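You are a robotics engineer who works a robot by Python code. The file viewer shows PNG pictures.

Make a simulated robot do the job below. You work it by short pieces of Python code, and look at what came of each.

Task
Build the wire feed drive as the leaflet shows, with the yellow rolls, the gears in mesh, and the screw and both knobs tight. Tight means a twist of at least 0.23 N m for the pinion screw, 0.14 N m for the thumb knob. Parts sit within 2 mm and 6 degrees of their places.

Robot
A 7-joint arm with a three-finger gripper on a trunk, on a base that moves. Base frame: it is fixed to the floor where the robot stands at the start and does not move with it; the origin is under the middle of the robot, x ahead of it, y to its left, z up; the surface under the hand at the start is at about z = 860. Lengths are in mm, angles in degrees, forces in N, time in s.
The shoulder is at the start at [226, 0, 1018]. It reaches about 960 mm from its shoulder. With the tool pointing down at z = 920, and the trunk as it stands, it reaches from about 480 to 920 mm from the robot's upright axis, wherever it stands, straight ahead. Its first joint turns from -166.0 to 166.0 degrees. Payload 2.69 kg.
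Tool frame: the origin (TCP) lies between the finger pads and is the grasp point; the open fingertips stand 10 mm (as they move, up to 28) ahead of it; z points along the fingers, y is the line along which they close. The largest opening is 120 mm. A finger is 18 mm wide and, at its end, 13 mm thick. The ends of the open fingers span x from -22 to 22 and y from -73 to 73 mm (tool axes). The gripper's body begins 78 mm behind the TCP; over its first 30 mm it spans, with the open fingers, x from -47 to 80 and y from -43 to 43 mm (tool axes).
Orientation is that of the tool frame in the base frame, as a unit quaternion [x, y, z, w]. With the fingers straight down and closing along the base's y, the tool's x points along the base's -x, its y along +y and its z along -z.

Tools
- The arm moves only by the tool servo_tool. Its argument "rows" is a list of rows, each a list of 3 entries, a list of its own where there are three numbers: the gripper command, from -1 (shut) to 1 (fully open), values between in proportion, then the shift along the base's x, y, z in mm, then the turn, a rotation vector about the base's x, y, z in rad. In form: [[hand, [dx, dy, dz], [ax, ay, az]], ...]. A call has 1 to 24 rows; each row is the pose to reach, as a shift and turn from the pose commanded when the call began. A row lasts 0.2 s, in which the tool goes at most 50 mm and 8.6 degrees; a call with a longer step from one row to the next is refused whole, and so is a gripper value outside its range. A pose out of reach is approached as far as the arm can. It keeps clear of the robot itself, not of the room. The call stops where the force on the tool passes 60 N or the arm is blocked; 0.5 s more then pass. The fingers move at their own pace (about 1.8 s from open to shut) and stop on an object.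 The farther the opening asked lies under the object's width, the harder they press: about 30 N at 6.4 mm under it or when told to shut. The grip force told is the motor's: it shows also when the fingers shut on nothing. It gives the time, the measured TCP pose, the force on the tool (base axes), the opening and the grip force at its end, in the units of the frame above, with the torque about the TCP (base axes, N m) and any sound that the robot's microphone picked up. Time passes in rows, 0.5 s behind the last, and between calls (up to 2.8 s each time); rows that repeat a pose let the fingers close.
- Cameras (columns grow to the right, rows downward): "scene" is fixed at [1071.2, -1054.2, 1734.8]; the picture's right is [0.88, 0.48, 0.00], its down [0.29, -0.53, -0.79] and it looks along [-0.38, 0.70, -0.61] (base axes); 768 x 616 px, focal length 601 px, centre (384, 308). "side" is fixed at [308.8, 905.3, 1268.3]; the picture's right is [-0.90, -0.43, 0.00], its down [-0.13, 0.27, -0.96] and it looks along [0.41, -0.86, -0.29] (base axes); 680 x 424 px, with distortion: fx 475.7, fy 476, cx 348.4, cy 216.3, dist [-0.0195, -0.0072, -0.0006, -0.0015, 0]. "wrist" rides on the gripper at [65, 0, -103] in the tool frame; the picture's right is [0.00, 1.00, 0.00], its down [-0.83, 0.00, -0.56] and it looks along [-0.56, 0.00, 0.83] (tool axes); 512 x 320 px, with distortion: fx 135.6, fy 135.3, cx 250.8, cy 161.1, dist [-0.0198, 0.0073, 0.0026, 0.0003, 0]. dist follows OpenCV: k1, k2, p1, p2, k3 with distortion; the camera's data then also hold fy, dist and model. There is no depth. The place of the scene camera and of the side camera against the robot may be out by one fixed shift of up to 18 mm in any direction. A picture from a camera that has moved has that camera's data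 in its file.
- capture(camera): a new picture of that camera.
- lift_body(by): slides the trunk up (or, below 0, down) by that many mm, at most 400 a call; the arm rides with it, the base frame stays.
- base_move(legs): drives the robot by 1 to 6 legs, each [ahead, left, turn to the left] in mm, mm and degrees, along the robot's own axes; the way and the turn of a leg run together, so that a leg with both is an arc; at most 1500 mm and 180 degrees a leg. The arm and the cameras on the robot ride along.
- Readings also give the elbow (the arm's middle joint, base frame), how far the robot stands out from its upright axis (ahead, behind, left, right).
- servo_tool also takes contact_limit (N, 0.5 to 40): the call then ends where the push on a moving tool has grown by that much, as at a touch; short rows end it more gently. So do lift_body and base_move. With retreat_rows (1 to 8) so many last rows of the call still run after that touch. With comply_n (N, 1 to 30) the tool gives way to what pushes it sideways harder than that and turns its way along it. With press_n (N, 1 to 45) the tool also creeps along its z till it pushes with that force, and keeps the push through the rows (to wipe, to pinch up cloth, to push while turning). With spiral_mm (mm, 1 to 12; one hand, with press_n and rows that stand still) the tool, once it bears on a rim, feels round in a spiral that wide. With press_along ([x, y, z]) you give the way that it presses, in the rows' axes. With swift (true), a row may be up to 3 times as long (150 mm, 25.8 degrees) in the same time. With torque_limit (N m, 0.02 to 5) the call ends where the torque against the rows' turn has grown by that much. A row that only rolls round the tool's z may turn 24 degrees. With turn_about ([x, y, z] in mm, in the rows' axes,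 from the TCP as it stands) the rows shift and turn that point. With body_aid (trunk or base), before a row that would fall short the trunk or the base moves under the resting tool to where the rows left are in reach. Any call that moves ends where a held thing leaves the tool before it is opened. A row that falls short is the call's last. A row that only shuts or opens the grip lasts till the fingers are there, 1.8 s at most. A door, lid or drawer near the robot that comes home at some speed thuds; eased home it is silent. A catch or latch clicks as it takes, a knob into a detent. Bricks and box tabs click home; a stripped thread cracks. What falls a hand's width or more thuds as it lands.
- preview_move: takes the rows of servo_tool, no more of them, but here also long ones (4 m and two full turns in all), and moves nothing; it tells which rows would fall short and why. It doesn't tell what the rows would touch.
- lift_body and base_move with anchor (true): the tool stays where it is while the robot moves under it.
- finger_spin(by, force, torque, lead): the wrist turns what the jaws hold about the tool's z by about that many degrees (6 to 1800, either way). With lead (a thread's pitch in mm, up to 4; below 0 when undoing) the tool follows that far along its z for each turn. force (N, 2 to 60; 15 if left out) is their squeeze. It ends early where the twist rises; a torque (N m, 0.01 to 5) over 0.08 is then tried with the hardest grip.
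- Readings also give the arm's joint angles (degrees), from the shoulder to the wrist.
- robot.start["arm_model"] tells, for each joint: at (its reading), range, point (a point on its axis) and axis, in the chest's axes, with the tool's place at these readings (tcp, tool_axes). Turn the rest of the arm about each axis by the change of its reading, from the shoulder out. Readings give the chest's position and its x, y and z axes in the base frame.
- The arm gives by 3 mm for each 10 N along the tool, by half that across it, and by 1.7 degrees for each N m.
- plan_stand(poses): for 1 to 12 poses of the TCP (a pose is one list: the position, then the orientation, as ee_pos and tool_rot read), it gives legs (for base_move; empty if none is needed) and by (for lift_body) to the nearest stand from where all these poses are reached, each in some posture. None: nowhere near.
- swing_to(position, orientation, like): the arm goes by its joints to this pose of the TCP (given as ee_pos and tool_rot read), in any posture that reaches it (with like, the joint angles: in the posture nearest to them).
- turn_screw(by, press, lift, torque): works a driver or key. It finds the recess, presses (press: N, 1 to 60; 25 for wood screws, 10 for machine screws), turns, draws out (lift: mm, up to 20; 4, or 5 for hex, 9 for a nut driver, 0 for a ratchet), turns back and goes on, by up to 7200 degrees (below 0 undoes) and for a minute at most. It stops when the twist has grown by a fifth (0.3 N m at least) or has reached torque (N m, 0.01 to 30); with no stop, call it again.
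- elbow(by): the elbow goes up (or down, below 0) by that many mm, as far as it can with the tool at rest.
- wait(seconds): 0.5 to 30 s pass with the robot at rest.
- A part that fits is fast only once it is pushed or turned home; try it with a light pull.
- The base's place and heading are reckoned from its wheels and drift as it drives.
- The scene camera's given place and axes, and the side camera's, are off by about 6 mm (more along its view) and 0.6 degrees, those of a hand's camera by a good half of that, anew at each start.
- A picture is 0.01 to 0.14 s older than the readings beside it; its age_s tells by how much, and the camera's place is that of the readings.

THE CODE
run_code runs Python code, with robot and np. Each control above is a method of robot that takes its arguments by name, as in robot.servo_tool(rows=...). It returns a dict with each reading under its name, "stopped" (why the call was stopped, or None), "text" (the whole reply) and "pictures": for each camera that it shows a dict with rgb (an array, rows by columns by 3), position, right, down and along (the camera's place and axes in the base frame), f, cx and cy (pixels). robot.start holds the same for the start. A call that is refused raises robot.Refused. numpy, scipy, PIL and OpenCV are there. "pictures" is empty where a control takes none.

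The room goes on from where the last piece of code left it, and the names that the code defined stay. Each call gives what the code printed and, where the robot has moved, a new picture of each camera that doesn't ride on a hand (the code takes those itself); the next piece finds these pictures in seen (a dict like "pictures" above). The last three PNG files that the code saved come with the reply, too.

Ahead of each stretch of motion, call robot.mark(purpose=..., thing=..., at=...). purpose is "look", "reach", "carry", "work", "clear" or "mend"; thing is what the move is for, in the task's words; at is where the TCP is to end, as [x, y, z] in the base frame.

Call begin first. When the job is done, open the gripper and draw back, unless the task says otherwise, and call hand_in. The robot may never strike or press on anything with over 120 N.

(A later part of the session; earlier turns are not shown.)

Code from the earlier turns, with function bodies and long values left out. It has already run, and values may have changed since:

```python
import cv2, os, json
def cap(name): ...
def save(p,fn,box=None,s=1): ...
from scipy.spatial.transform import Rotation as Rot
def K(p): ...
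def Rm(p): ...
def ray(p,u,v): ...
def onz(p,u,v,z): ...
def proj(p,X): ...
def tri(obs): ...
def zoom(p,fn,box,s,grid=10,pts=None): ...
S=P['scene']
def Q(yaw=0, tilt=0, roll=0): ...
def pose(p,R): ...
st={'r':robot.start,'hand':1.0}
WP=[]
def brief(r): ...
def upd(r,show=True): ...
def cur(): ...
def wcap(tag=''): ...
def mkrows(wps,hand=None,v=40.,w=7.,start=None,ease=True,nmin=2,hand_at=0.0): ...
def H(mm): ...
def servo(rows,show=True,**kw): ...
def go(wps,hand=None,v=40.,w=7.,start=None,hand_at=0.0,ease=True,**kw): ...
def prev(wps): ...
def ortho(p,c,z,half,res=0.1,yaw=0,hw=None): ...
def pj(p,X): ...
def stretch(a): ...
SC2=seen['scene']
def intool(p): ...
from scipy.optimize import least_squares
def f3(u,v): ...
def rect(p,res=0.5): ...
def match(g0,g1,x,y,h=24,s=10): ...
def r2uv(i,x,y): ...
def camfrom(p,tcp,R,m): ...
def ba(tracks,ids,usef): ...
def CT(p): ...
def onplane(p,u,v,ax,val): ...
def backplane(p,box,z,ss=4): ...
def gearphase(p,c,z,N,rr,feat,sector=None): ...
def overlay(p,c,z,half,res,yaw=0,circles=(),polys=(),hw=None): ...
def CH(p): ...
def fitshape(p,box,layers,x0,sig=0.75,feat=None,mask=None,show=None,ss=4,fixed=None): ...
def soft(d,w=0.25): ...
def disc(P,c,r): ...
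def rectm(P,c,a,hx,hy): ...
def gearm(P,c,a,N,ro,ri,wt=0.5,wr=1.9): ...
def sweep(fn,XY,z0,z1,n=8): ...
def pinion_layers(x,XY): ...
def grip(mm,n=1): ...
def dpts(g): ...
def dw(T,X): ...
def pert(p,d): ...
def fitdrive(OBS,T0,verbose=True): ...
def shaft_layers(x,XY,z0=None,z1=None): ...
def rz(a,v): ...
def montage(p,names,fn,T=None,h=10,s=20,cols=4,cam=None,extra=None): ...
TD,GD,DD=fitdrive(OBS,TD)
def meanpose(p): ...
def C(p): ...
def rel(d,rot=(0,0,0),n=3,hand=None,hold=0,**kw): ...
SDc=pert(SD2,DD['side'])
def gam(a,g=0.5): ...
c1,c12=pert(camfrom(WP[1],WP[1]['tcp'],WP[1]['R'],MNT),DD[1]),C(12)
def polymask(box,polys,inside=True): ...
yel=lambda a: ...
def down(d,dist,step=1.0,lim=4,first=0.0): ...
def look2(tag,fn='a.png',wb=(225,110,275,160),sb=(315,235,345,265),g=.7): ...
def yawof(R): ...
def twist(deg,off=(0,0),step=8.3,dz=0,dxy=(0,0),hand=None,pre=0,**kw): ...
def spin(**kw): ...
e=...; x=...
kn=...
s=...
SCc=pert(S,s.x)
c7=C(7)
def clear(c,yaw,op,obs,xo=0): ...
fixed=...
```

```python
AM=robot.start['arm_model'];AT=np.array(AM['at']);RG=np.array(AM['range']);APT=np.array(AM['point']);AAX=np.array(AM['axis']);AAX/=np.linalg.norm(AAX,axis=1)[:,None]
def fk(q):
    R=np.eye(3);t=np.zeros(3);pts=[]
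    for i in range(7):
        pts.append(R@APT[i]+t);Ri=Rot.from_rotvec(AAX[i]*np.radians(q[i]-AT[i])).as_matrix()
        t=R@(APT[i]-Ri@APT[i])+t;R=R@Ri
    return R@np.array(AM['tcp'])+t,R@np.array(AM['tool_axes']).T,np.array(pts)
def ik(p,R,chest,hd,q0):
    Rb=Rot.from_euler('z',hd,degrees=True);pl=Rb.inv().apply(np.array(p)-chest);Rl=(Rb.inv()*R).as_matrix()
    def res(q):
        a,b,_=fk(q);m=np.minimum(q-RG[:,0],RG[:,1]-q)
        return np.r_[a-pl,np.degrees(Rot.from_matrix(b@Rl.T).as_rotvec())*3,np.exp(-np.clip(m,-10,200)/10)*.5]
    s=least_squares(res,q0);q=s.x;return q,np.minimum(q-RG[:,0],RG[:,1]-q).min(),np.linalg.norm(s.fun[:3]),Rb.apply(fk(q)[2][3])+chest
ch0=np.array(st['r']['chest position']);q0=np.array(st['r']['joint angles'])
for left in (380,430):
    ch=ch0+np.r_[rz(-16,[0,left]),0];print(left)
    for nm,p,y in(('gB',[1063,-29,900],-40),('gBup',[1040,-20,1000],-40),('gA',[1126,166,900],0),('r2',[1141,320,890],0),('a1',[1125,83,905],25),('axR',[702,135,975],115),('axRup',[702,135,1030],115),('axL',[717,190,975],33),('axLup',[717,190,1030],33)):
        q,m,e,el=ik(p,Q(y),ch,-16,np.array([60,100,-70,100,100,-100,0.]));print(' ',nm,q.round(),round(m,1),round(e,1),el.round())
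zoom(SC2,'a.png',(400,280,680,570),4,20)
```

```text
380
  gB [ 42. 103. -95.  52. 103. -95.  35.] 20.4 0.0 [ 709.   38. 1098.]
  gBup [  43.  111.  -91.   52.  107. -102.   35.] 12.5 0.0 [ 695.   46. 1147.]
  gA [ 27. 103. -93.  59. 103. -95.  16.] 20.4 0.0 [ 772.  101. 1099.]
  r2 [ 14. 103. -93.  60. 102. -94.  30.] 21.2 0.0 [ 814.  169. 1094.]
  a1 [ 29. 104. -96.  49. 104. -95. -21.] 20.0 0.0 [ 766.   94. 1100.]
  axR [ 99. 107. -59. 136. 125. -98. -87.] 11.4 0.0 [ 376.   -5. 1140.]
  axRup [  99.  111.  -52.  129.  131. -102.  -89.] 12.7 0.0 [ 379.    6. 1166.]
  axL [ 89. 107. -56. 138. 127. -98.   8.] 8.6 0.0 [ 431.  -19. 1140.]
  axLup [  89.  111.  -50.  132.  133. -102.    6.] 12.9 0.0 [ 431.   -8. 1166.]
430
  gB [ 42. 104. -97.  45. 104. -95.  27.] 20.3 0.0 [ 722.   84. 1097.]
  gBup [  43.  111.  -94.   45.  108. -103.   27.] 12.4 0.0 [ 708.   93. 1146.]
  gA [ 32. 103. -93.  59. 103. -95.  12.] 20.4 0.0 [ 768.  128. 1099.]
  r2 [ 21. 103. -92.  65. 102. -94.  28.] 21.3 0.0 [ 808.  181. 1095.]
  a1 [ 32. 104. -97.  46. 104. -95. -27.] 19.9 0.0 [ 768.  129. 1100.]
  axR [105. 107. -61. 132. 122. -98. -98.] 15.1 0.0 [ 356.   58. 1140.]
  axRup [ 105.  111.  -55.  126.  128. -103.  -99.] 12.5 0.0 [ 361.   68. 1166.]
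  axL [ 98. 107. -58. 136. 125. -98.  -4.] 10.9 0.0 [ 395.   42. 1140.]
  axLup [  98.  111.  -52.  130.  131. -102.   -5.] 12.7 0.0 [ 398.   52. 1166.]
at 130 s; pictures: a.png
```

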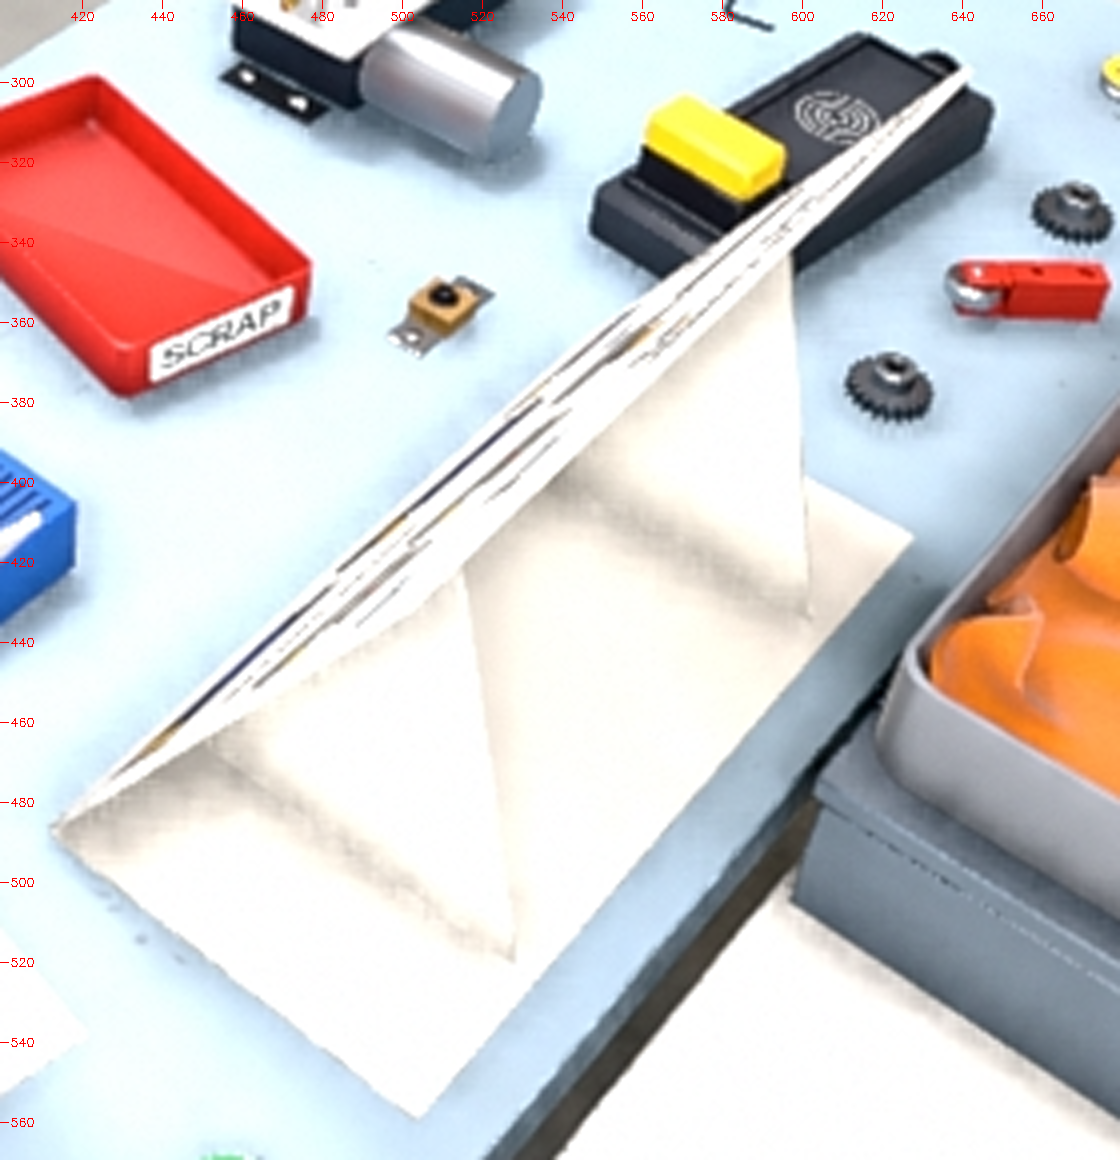

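```python
robot.mark(purpose='clear',thing='pinion screw',at=[688,168,1012])
p0,R0=cur()
r=go([([p0[0],p0[1],1008],Q(83))],v=25,start=cur(),ease=False)
robot.mark(purpose='reach',thing='gear',at=[1010,166,1015])
r=go([([760,168,1025],Q(65)),([1010,166,1015],Q(15))],hand=H(36),v=45)
w=wcap('to gearA 1')
r=robot.base_move(legs=[[-5,430,0]],anchor=True);upd(r);st['cmd']=None
w=wcap('to gearA 2');save(w,'a.png',s=3)
```

```text
t 131.2 pos [687.7, 168.7, 1008.4] rot [-0.662, 0.749, 0.002, 0.002] F [-0.1, 0.2, -0.2] M [0.02, 0.0, 0.0] open 52.8 gf 0.1 
  J [13.7, 111.6, -65.3, 117.4, 120.7, -99.7, 12.3] elbow [688.4, -186.5, 1163.2] base [171.0, 15.0, -16.3] chest [291.2, -22.4, 1017.0] stopped None
  >> joints allow a turn about the tool's z of: [160.0, -190.0]
t 134.2 pos [1007.2, 166.0, 1016.5] rot [-0.131, 0.991, 0.0, 0.0] F [0.5, 0.0, 0.6] M [-0.02, 0.02, 0.0] open 35.5 gf 0.1 
  J [-12.8, 112.1, -92.6, 42.1, 107.1, -104.5, 25.6] elbow [723.2, -32.7, 1150.7] base [171.0, 15.0, -16.3] chest [291.6, -23.2, 1017.2] stopped None
  >> joints allow a turn about the tool's z of: [150.0, -190.0]
wrist pic 26 to gearA 1 [1007.2  166.  1016.5]
t 143.4 pos [1010.3, 168.6, 1016.6] rot [-0.134, 0.991, 0.0, 0.0] F [0.0, 0.3, 0.2] M [0.0, 0.01, 0.0] open 35.5 gf 0.0 
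  J [49.5, 112.0, -79.2, 81.2, 110.7, -103.3, 5.0] elbow [671.6, 78.1, 1154.8] base [287.5, 426.7, -15.8] chest [408.6, 393.6, 1017.5] stopped None
wrist pic 27 to gearA 2 [1010.3  168.6 1016.6]
at 143 s; pictures: scene, side, a.png
```

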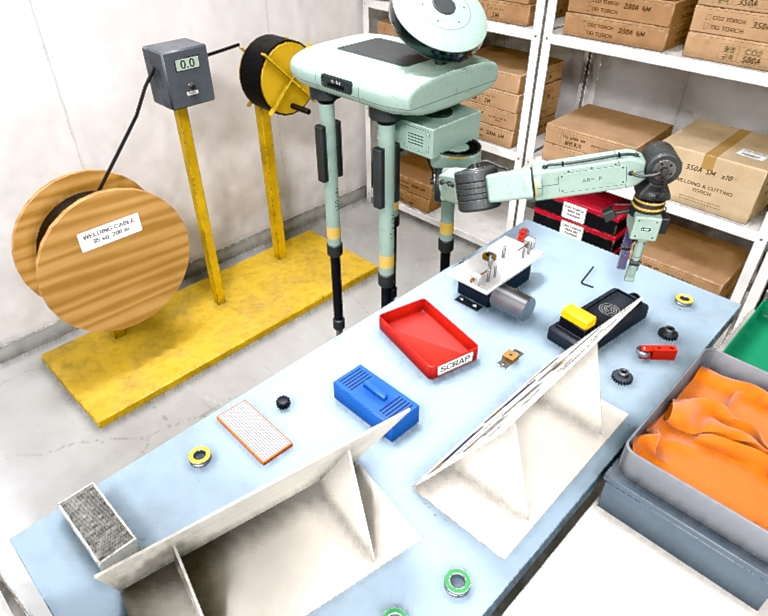

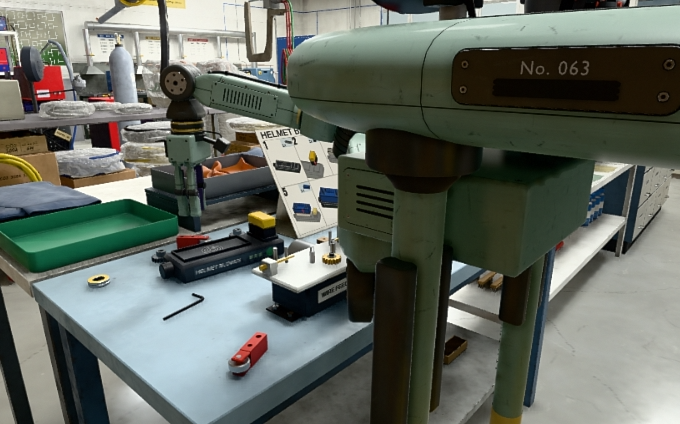

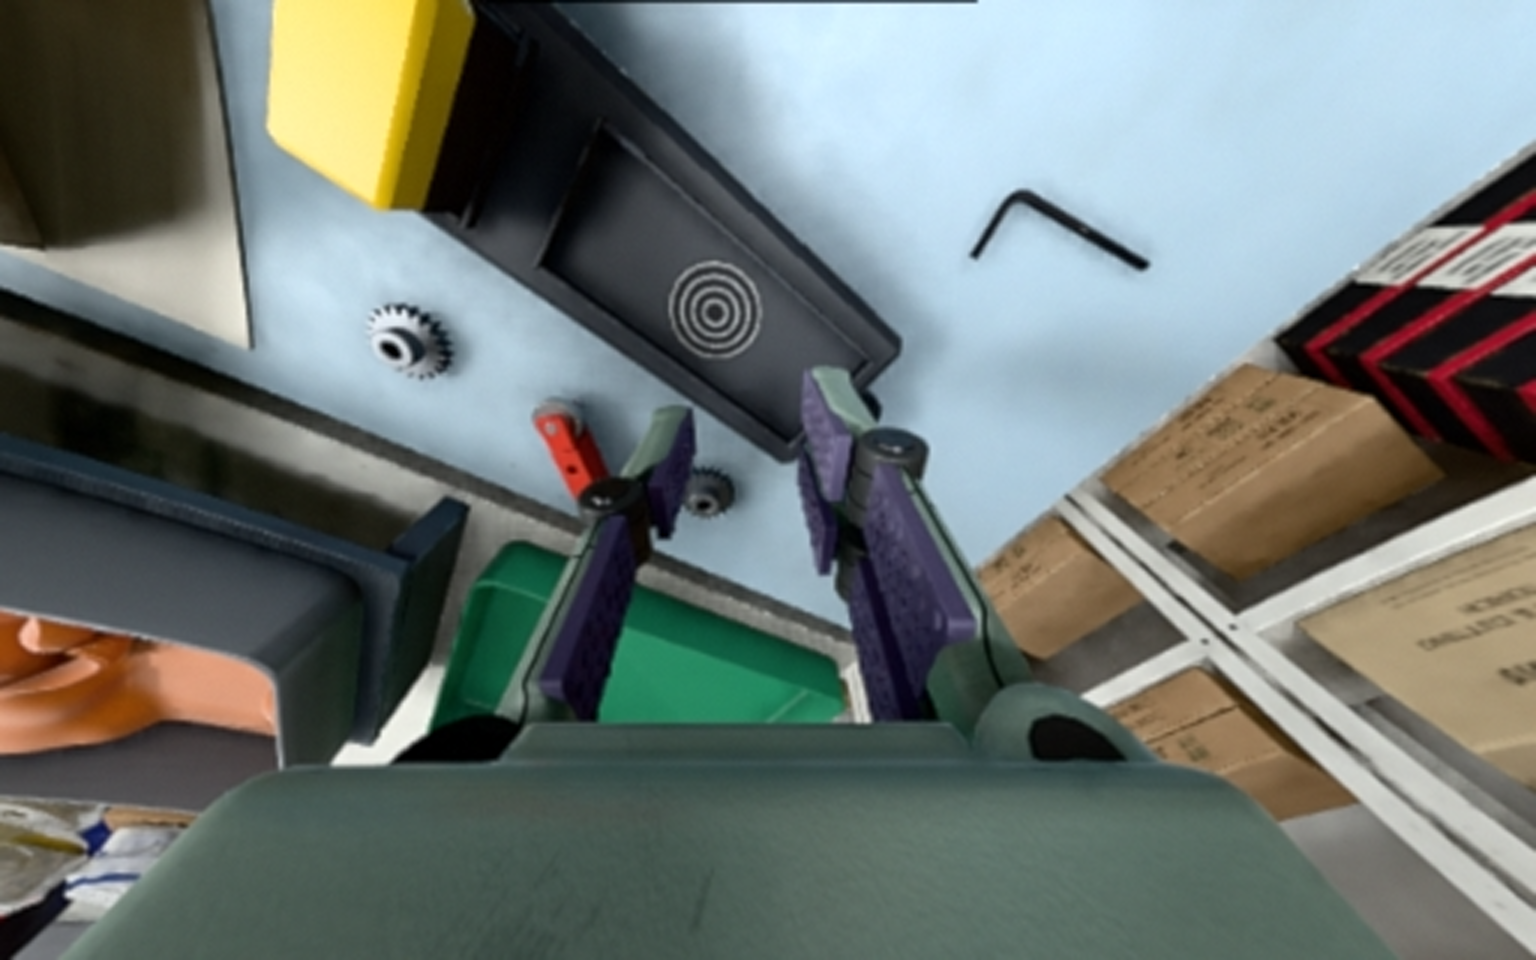

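```python
def regxy(p,q,c,z,half=40):
    a=cv2.cvtColor(ortho(p,c,z,half,.5),cv2.COLOR_RGB2GRAY).astype(np.float32);b=cv2.cvtColor(ortho(q,c,z,half+15,.5),cv2.COLOR_RGB2GRAY).astype(np.float32)
    m=cv2.matchTemplate(b,a,cv2.TM_CCOEFF_NORMED);i,j=np.unravel_index(m.argmax(),m.shape);return np.array([-(i-30)*.5,-(j-30)*.5]),m.max()
for nm,(u,v),z in(('grille',(238,103.7),900),('key',(350,75),862),('gearB',(135,114),870),('arm',(187,145),888)):
    c=onz(C(27),u,v,z);print(nm,c,regxy(C(26),C(27),c,z,30))
gA=onz(C(27),235,167.3,881);gB=onz(C(27),129.7,115.3,881);print(gA,gB)
robot.mark(purpose='reach',thing='gear',at=[gA[0],gA[1],935])
r=go([([1090,166,990],Q(25)),([gA[0],gA[1],935],Q(30))],v=35,start=meanpose(WP[27]))
w=wcap('gearA pre');zoom(w,'a.png',(200,90,300,170),12)
```

```text
grille [995.03 146.71 900.  ] (array([3.5, 0. ]), np.float32(0.9431714))
key [911.1  309.17 862.  ] (array([ 4. , -0.5]), np.float32(0.9953712))
gearB [1066.53  -29.18  870.  ] (array([3.5, 0. ]), np.float32(0.98966414))
arm [1095.05   69.27  888.  ] (array([ 4. , -0.5]), np.float32(0.98659146))
[1127.73  168.26  881.  ] [1066.15  -30.34  881.  ]
t 145.3 pos [1126.0, 169.2, 933.0] rot [-0.256, 0.967, 0.001, -0.002] F [-0.1, 0.2, -0.1] M [0.0, 0.01, 0.03] open 35.5 gf 0.1 
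  J [29.9, 103.8, -88.3, 55.2, 100.7, -99.6, -19.2] elbow [772.6, 140.8, 1105.9] base [287.5, 426.7, -15.8] chest [408.6, 393.5, 1017.8] stopped None
  >> joints allow a turn about the tool's z of: [190.0, -150.0]
wrist pic 28 gearA pre [1126.   169.2  933. ]
at 145 s; pictures: scene, side, a.png
```

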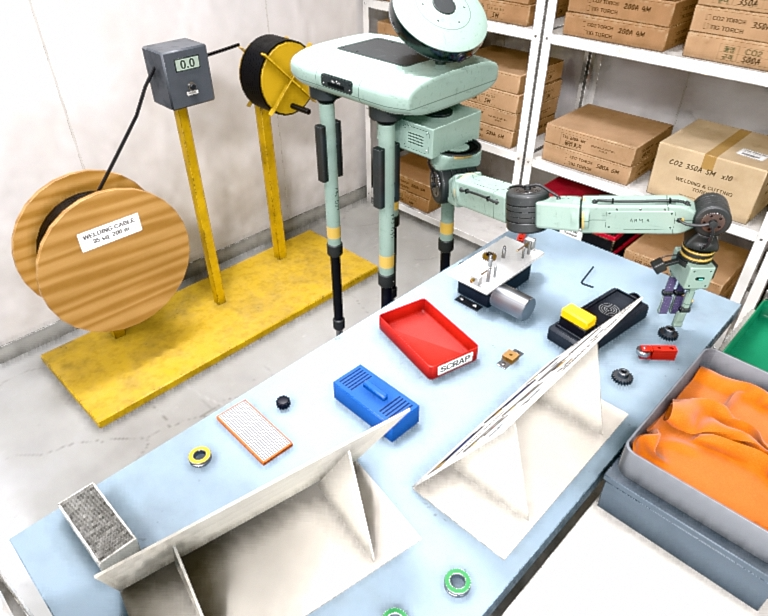

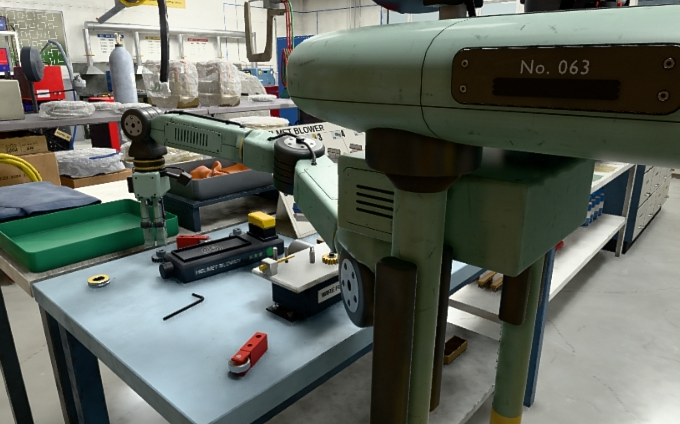

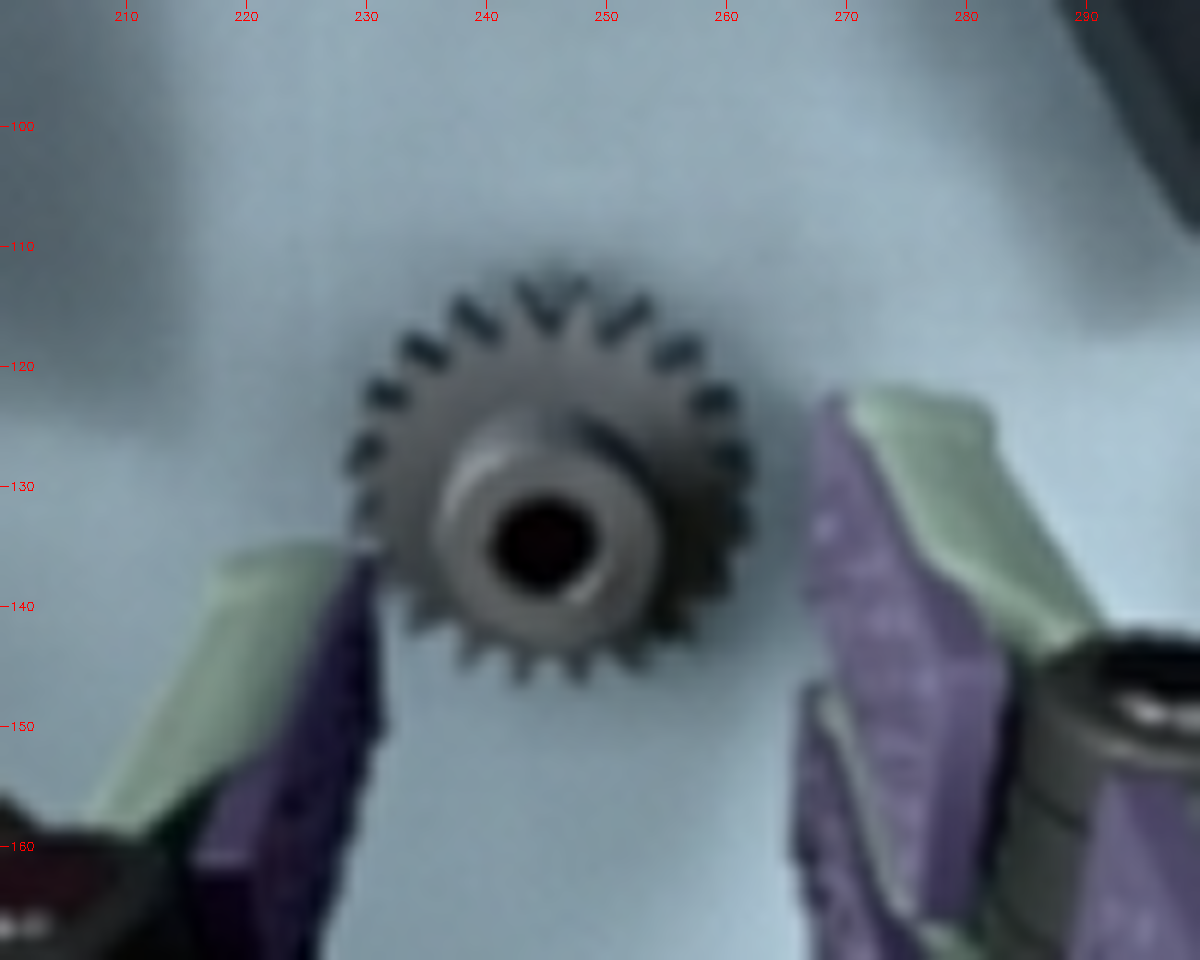

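```python
def gear_layers(c,z,a,hh,rh,rb,XY):
    g=lambda P:gearm(P,c,a,20,22,17.5)
    return [sweep(g,XY,z-10,z),g(XY(z)),sweep(lambda P:disc(P,c,rh),XY,z,z+hh),disc(XY(z+hh),c,rh),disc(XY(z+hh),c,rb)]
def fitgear(cam,c,z,box,mask=None,show=None):
    f=cam['rgb'].astype(float).mean(2)
    best=min((fitshape(cam,box,lambda x,XY:gear_layers(x[:2],z,x[2],x[3],x[4],x[5],XY),[c[0],c[1],a,12,11.5,5.3],mask=mask,sig=.65) for a in(0,6,12)),key=lambda t:t[1])
    return fitshape(cam,box,lambda x,XY:gear_layers(x[:2],z,x[2],x[3],x[4],x[5],XY),best[0],mask=mask,show=show,sig=.65)
c=onz(C(28),244.9,135,882);box=(226,109,266,150);mk=polymask(box,[[(226,133),(232,133),(233,150),(226,150)]],False)
x,e=fitgear(C(28),c,870,box,mk,'b.png');print(c,x,e)
GA=x;gy=33+((GA[2]-12.85+9)%18-9);print(gy)
robot.mark(purpose='reach',thing='gear',at=[GA[0],GA[1],901])
r=go([([GA[0],GA[1],918],Q(gy)),([GA[0],GA[1],901],Q(gy))],v=12,start=meanpose(WP[28]))
w=wcap('gearA down');zoom(w,'a.png',(200,100,300,180),12);print(meanpose(w)[0])
```

```text
[1129.65  167.02  882.  ] [1129.95  167.34   19.55   10.79    9.97    5.26] 18.211315007318035
39.70158758385582
t 146.8 pos [1132.2, 166.7, 901.8] rot [-0.338, 0.941, -0.001, 0.001] F [-0.6, -0.1, -0.5] M [0.04, -0.01, 0.02] open 35.5 gf 0.0 
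  J [30.2, 100.8, -88.3, 56.0, 98.0, -97.3, -28.9] elbow [773.4, 135.5, 1085.6] base [287.5, 426.7, -15.8] chest [408.6, 393.6, 1017.8] stopped None
  >> joints allow a turn about the tool's z of: [200.0, -140.0]
wrist pic 29 gearA down [1132.2  166.7  901.8]
[1131.96  166.22  902.28]
at 147 s; pictures: scene, side, b.png, a.png
```

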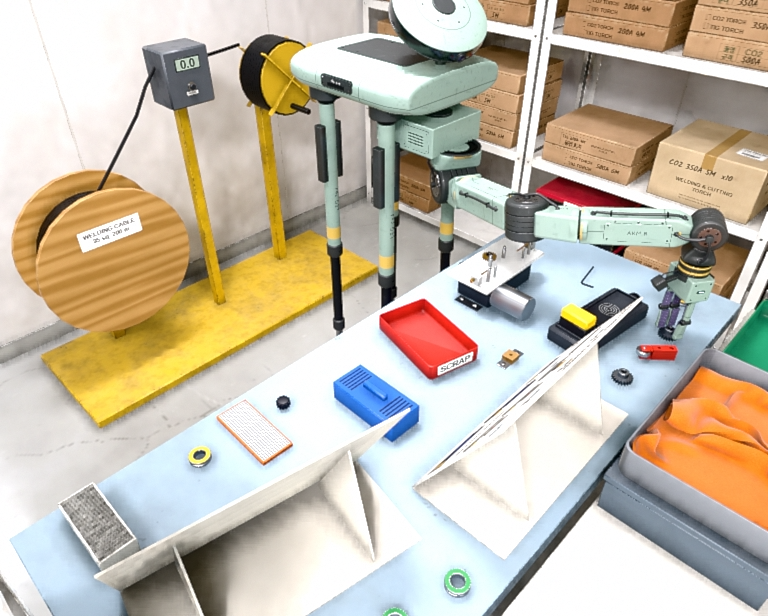

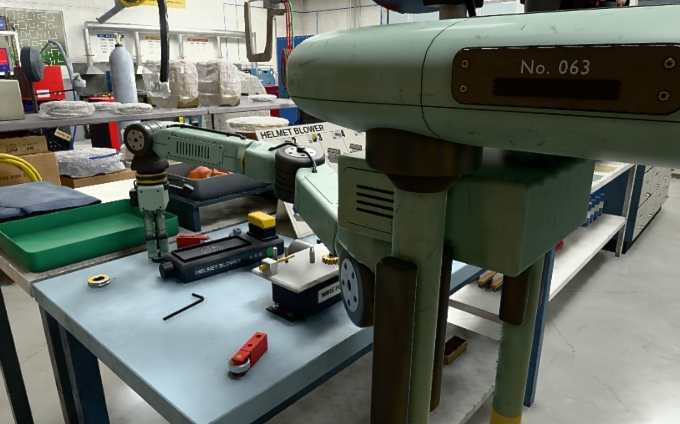

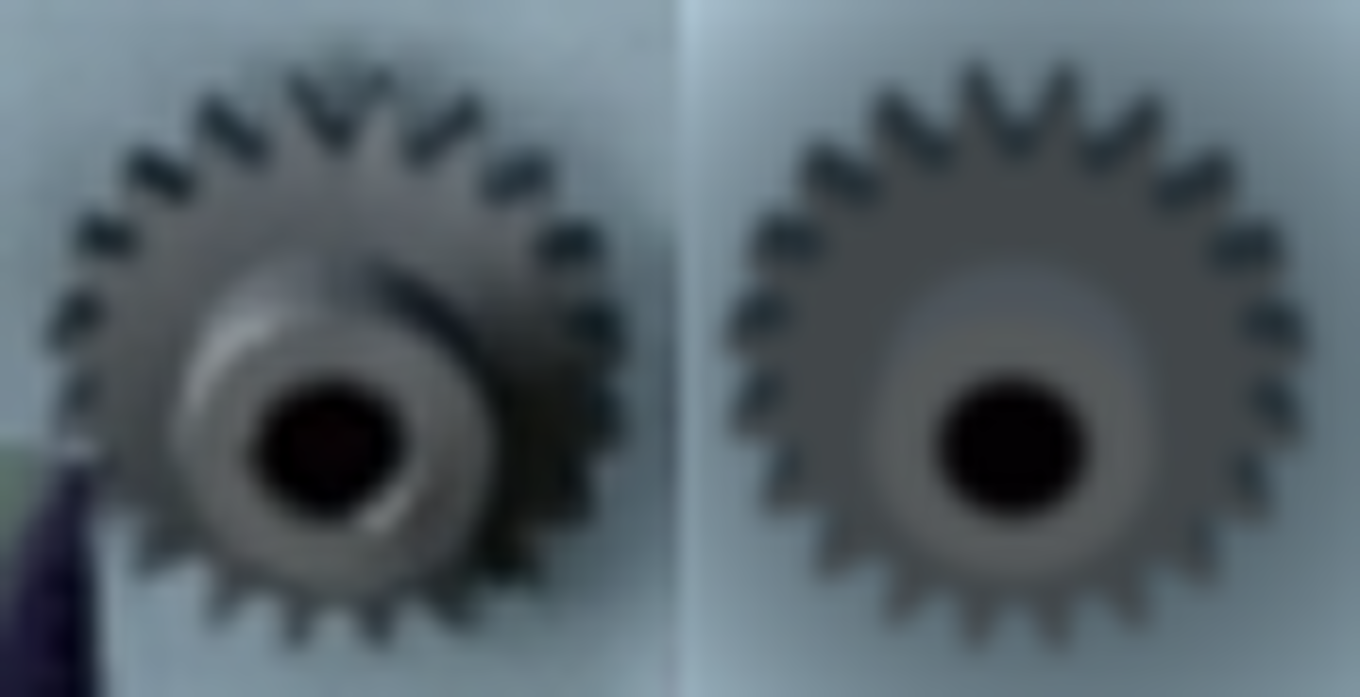

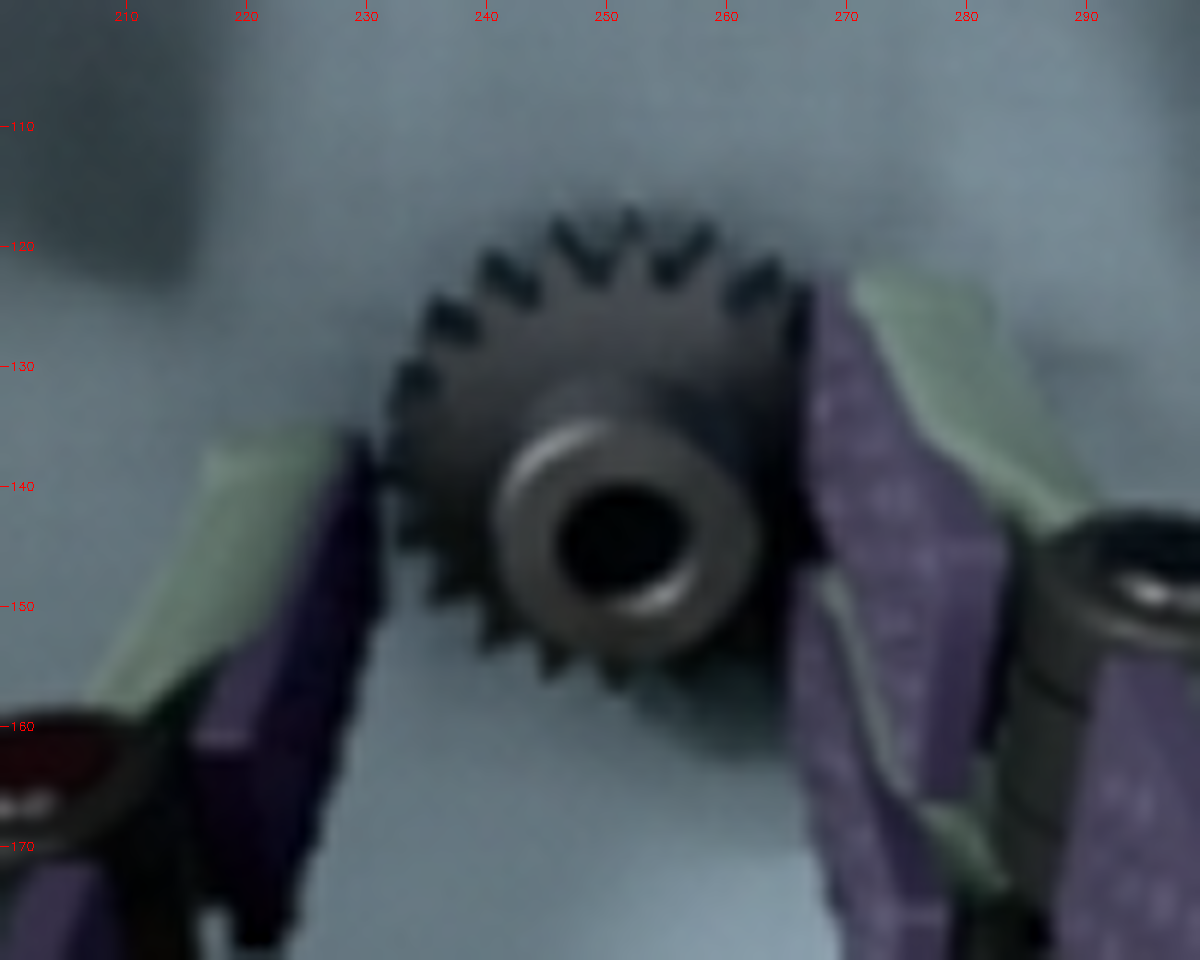

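```python
d=rz(gy,[0.3,2.0]);h=st['hand']
r=servo([[H(30),[d[0],d[1],-2.3],[0,0,0]],[H(13),[d[0],d[1],-2.3],[0,0,0]],[H(13),[d[0],d[1],-2.3],[0,0,0]]])
w=wcap('gearA held');print(meanpose(w)[0]);assert 18<r['opening']<24 and r['grasp_force']>20
p0=meanpose(w)[0];GZ=p0[2]-860
TDB=TD+np.array([2.5,0,0,0]);M=dpts(GD);aL=dw(TDB,M['axL_t']);aR=dw(TDB,M['axR_t']);print(aL,aR)
robot.mark(purpose='carry',thing='gear',at=[aL[0],aL[1],1020])
r=go([([p0[0]-3,p0[1],945],Q(gy)),([1040,172,1010],Q(37)),([800,188,1036],Q(33)),([aL[0],aL[1],1020],Q(33))],v=42,start=meanpose(w))
w=wcap('gearA over');save(w,'a.png',s=3);print(meanpose(w)[0])
for n in M: print(n,pj(C(w),dw(TDB,M[n])))
```

```text
t 147.8 pos [1131.1, 167.6, 899.2] rot [-0.339, 0.941, -0.001, 0.001] F [-0.1, -0.3, 1.0] M [0.0, 0.02, 0.05] open 21.4 gf 24.5 
  J [30.4, 100.6, -88.2, 56.6, 97.9, -97.1, -28.8] elbow [773.9, 132.7, 1084.6] base [287.5, 426.7, -15.8] chest [408.7, 393.5, 1017.8] stopped None
  >> mean force: [0.12, 0.35, 0.51] | joints allow a turn about the tool's z of: [200.0, -140.0]
wrist pic 30 gearA held [1131.1  167.6  899.2]
[1131.21  167.66  899.35]
[719.78 189.85 966.35] [704.58 135.53 966.35]
t 151.2 pos [717.4, 186.3, 1021.7] rot [-0.283, 0.959, 0.001, 0.002] F [0.5, -0.8, -1.2] M [-0.02, 0.06, -0.01] open 21.4 gf 25.1 
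  J [95.7, 107.4, -52.4, 129.7, 128.6, -104.7, -3.6] elbow [406.9, 43.6, 1141.9] base [287.5, 426.7, -15.8] chest [407.7, 394.0, 1017.1] stopped None
  >> joints allow a turn about the tool's z of: [20.0, -170.0]
wrist pic 31 gearA over [ 717.4  186.3 1021.7]
[ 717.97  185.84 1021.9 ]
S_t [249.58  99.71]
axL_t [250.86 134.61]
axL_b [250.77 126.01]
p1L_t [246.15 166.06]
p1L_b [246.63 154.51]
p2L_t [257.95 178.24]
p2L_b [256.95 164.31]
tubeL [251.59 151.96]
axR_t [215.74  97.5 ]
axR_b [220.98  93.4 ]
p1R_t [170.62  98.58]
p1R_b [182.93  94.19]
p2R_t [144.28  77.62]
p2R_b [163.95  76.27]
tubeR [188.72  90.32]
at 151 s; pictures: scene, side, a.png
```

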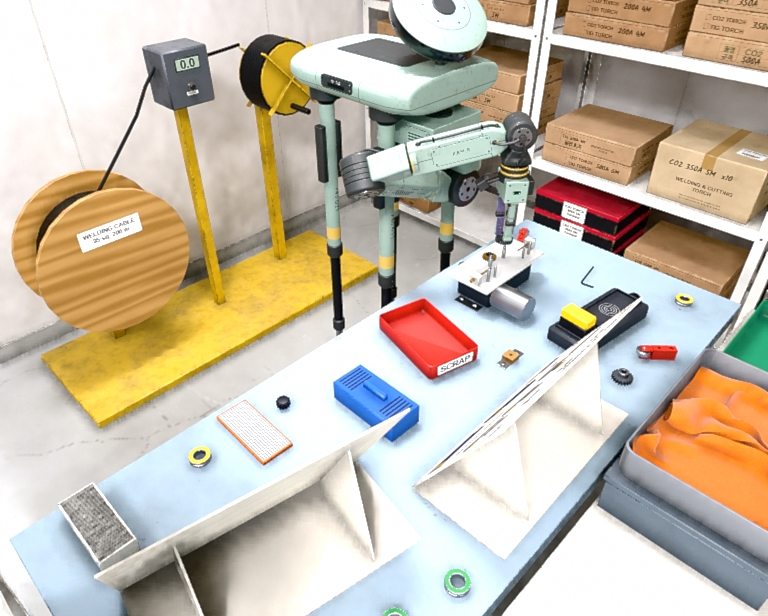

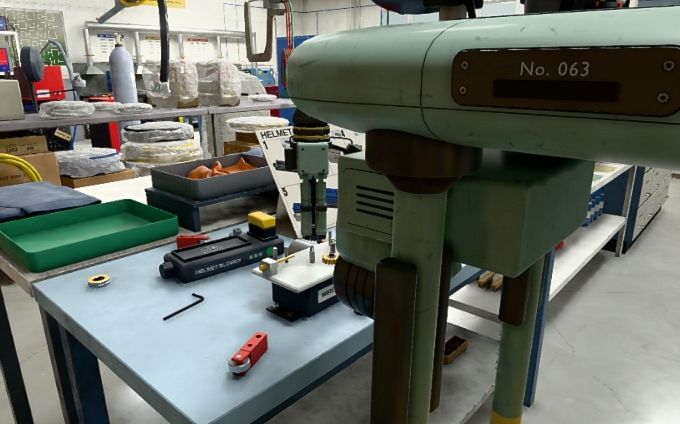

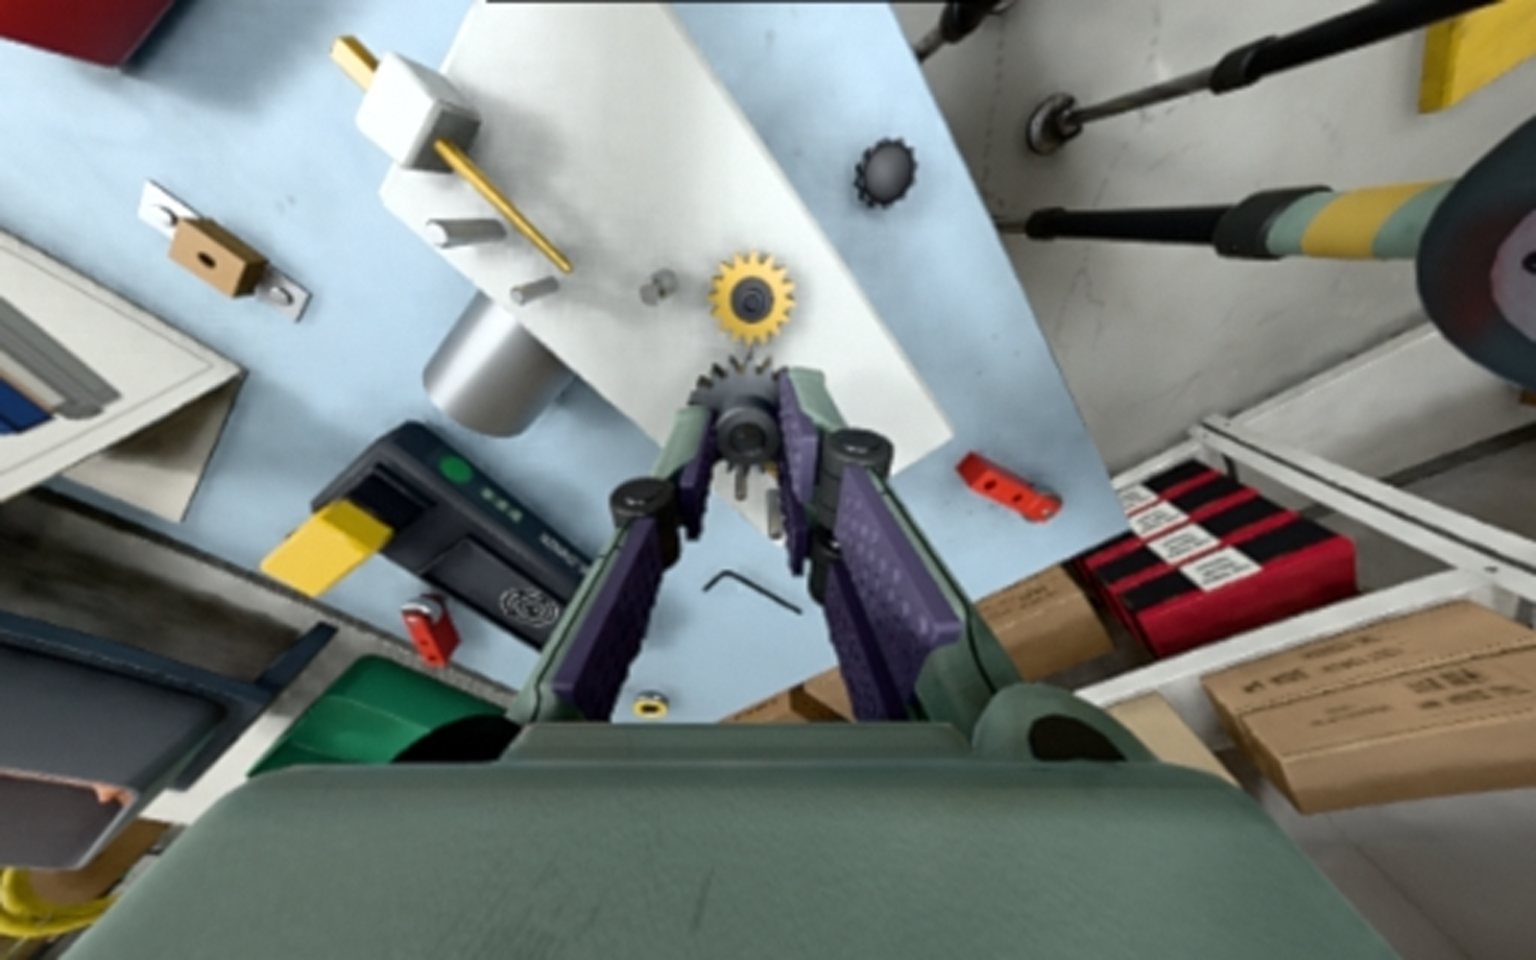

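```python
def fitpinion(cam,c,z=945.4,mask=None,box=None,show=None):
    if box is None:
        th=np.linspace(0,6.3,30);uv=np.vstack([pj(cam,np.c_[c[0]+23*np.cos(th),c[1]+23*np.sin(th),0*th+zz]) for zz in(z,z-10)])
        box=(int(uv[:,0].min()),int(uv[:,1].min()),int(uv[:,0].max())+1,int(uv[:,1].max())+1)
    def L(x,XY):
        g=lambda P:gearm(P,x,x[2],16,18,13.5)
        return [sweep(g,XY,z-10,z),g(XY(z)),disc(XY(z+1),x,x[3])]
    return fitshape(cam,box,L,[c[0],c[1],29.7,9],mask=None if mask is None else polymask(box,mask,False),show=show,sig=.65)
xp,e=fitpinion(C(31),onz(C(31),250.3,99.3,946),show='b.png');print('pinion',xp,e)
box=(230,113,268,160);mk=polymask(box,[[(230,134),(240,134),(240,160),(230,160)],[(258,121),(268,121),(268,160),(258,160)]],False)
for i in(30,31): print('gear in hand',fitgear(CH(i),[0,0],-(GZ-10),box,mk,'c.png'))
montage(31,['axR_t','axR_b','p1R_t','p1R_b','p2R_t','p2R_b','p1L_t','tubeR'],'a.png',T=TDB)
```

```text
pinion [689.66 169.13  30.42   8.74] 16.588447523552105
gear in hand (array([-0.95,  0.07, 15.47, 13.5 ,  9.85,  4.98]), np.float64(12.658537242076932))
gear in hand (array([-0.75,  0.43, 16.6 , 16.57, 12.39,  8.76]), np.float64(16.26243456784724))
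at 151 s; pictures: b.png, c.png, a.png
```

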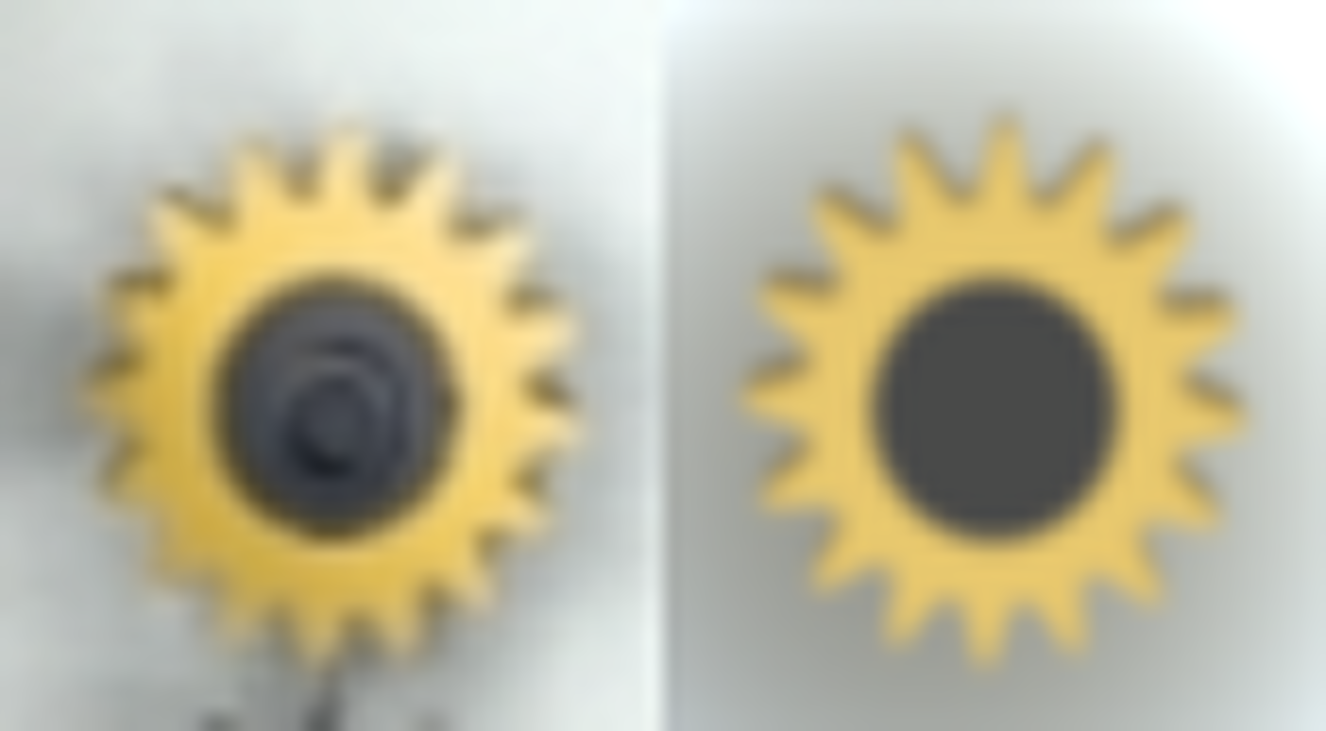

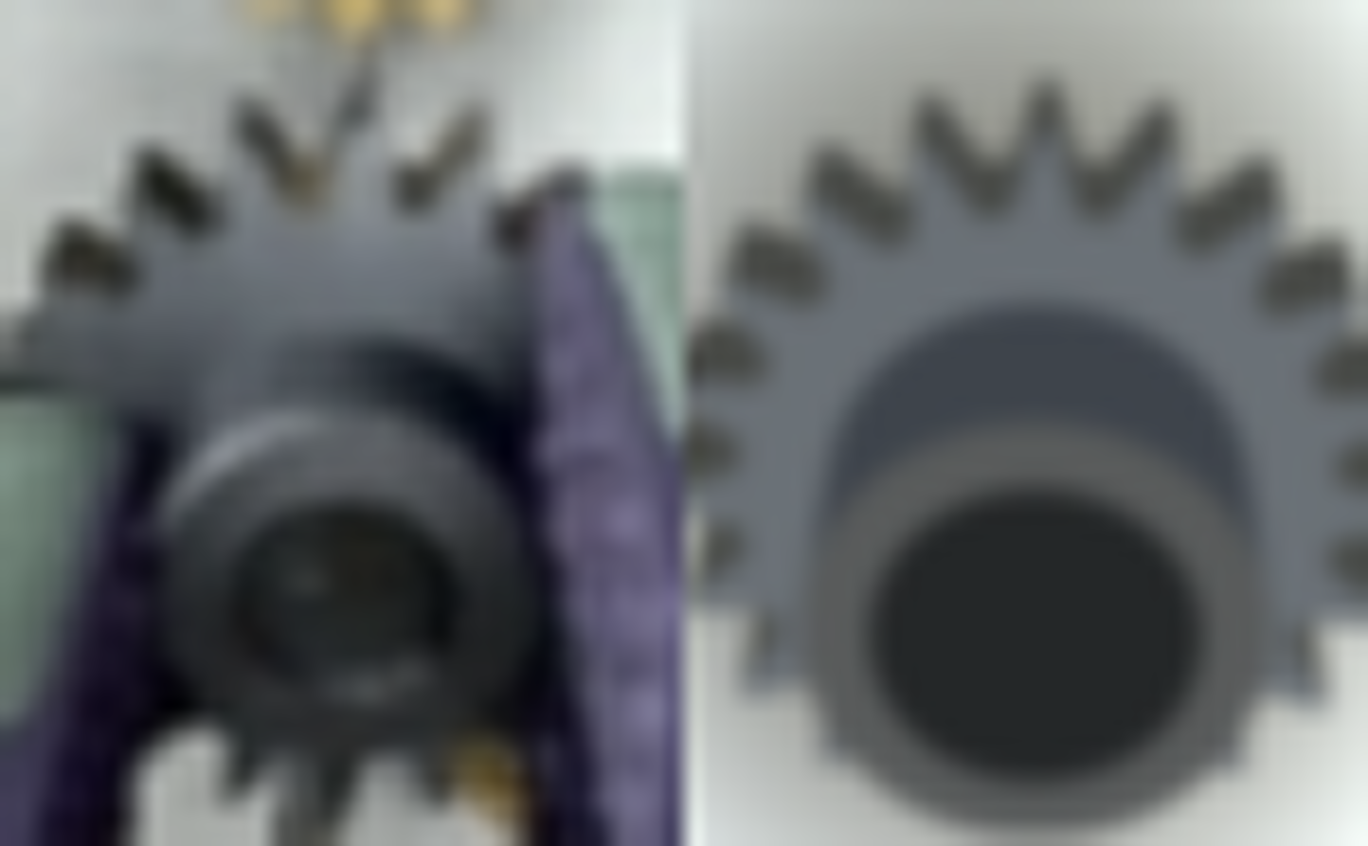

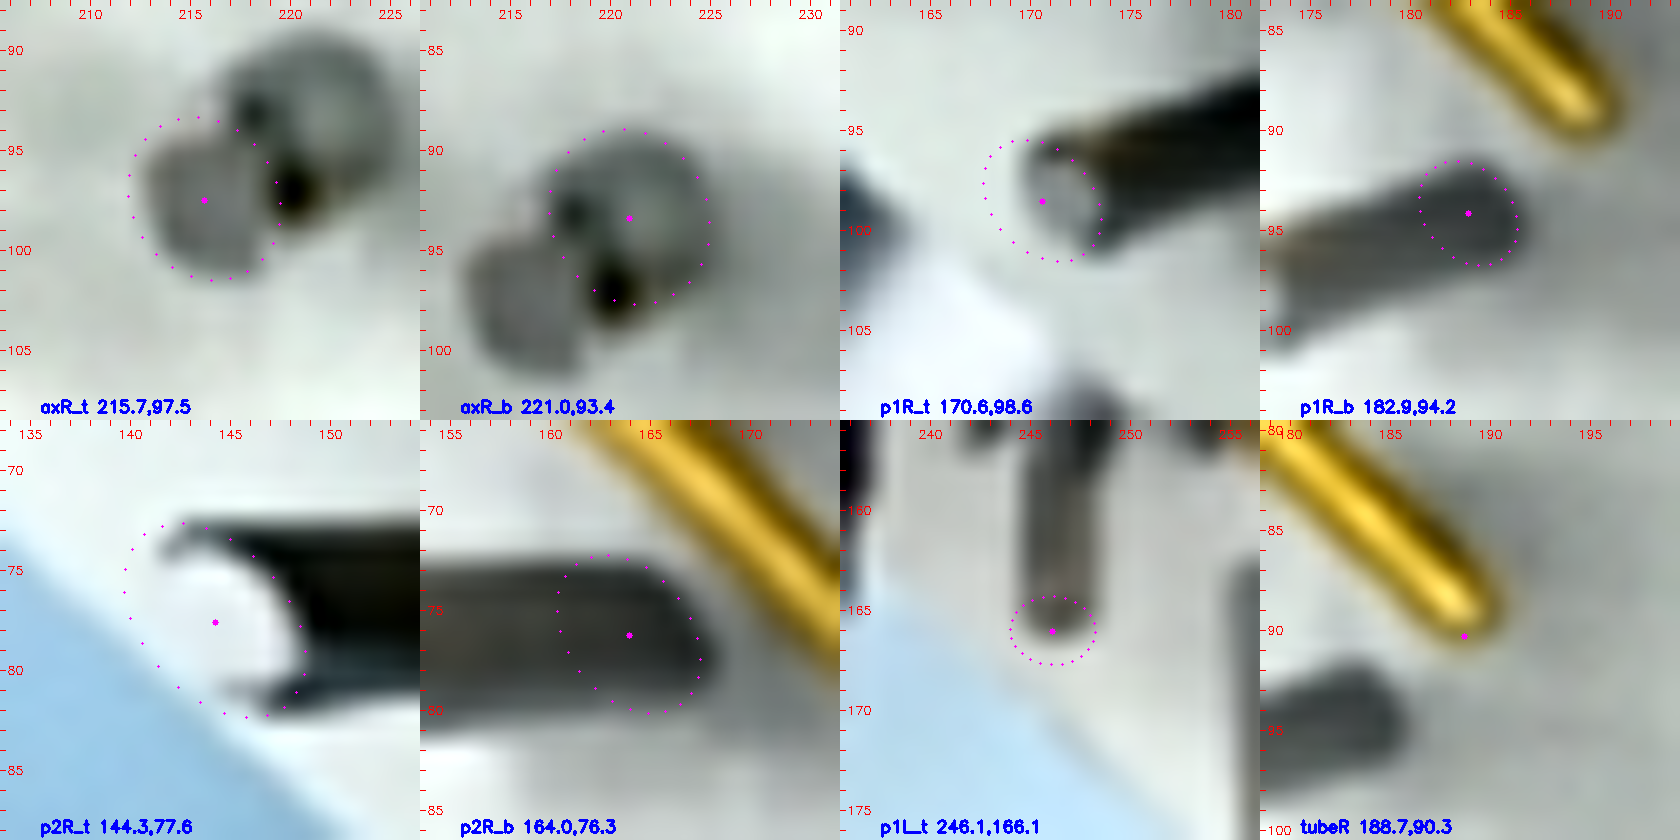

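```python
robot.mark(purpose='carry',thing='gear',at=[719.9,190.1,1008.5])
r=rel([1.9,4.2,-13.3],(0,0,-0.3),n=4)
w=look2('gearA 2 over',wb=(205,70,295,160),sb=(290,225,335,270))
def offs(w,side,inhand,**kw):
    c=C(w);g=dw(TDB,[0,0,10]);xp,e=fitpinion(c,g,**kw);p,R=meanpose(w)
    t=xp[:2]+rz(TDB[3],[22.8,28.2*side]);d=t-p[:2]-rz(yawof(R),inhand);print('pinion',xp,round(e,1),'shift',d,'yaw',yawof(R));return d
d=offs(w,1,[-.5,.35],show='b.png')
```

```text
t 152.3 pos [721.6, 192.7, 1008.1] rot [-0.279, 0.96, 0.002, 0.001] F [0.1, -0.4, -0.6] M [0.04, 0.07, -0.01] open 21.4 gf 25.4 
  J [95.1, 106.8, -53.9, 131.7, 127.4, -103.0, -1.7] elbow [408.2, 39.7, 1138.9] base [287.5, 426.7, -15.8] chest [407.7, 394.0, 1017.1] stopped None
  >> joints allow a turn about the tool's z of: [20.0, -180.0]
wrist pic 32 gearA 2 over [ 721.6  192.7 1008.1]
mean pose [ 721.38  192.01 1008.42] lean [0.04 0.18]
pinion [690.4  169.1   29.88   8.88] 18.4 shift [-0.81 -1.92] yaw 32.57052730843838
at 152 s; pictures: scene, side, a.png, b.png
```

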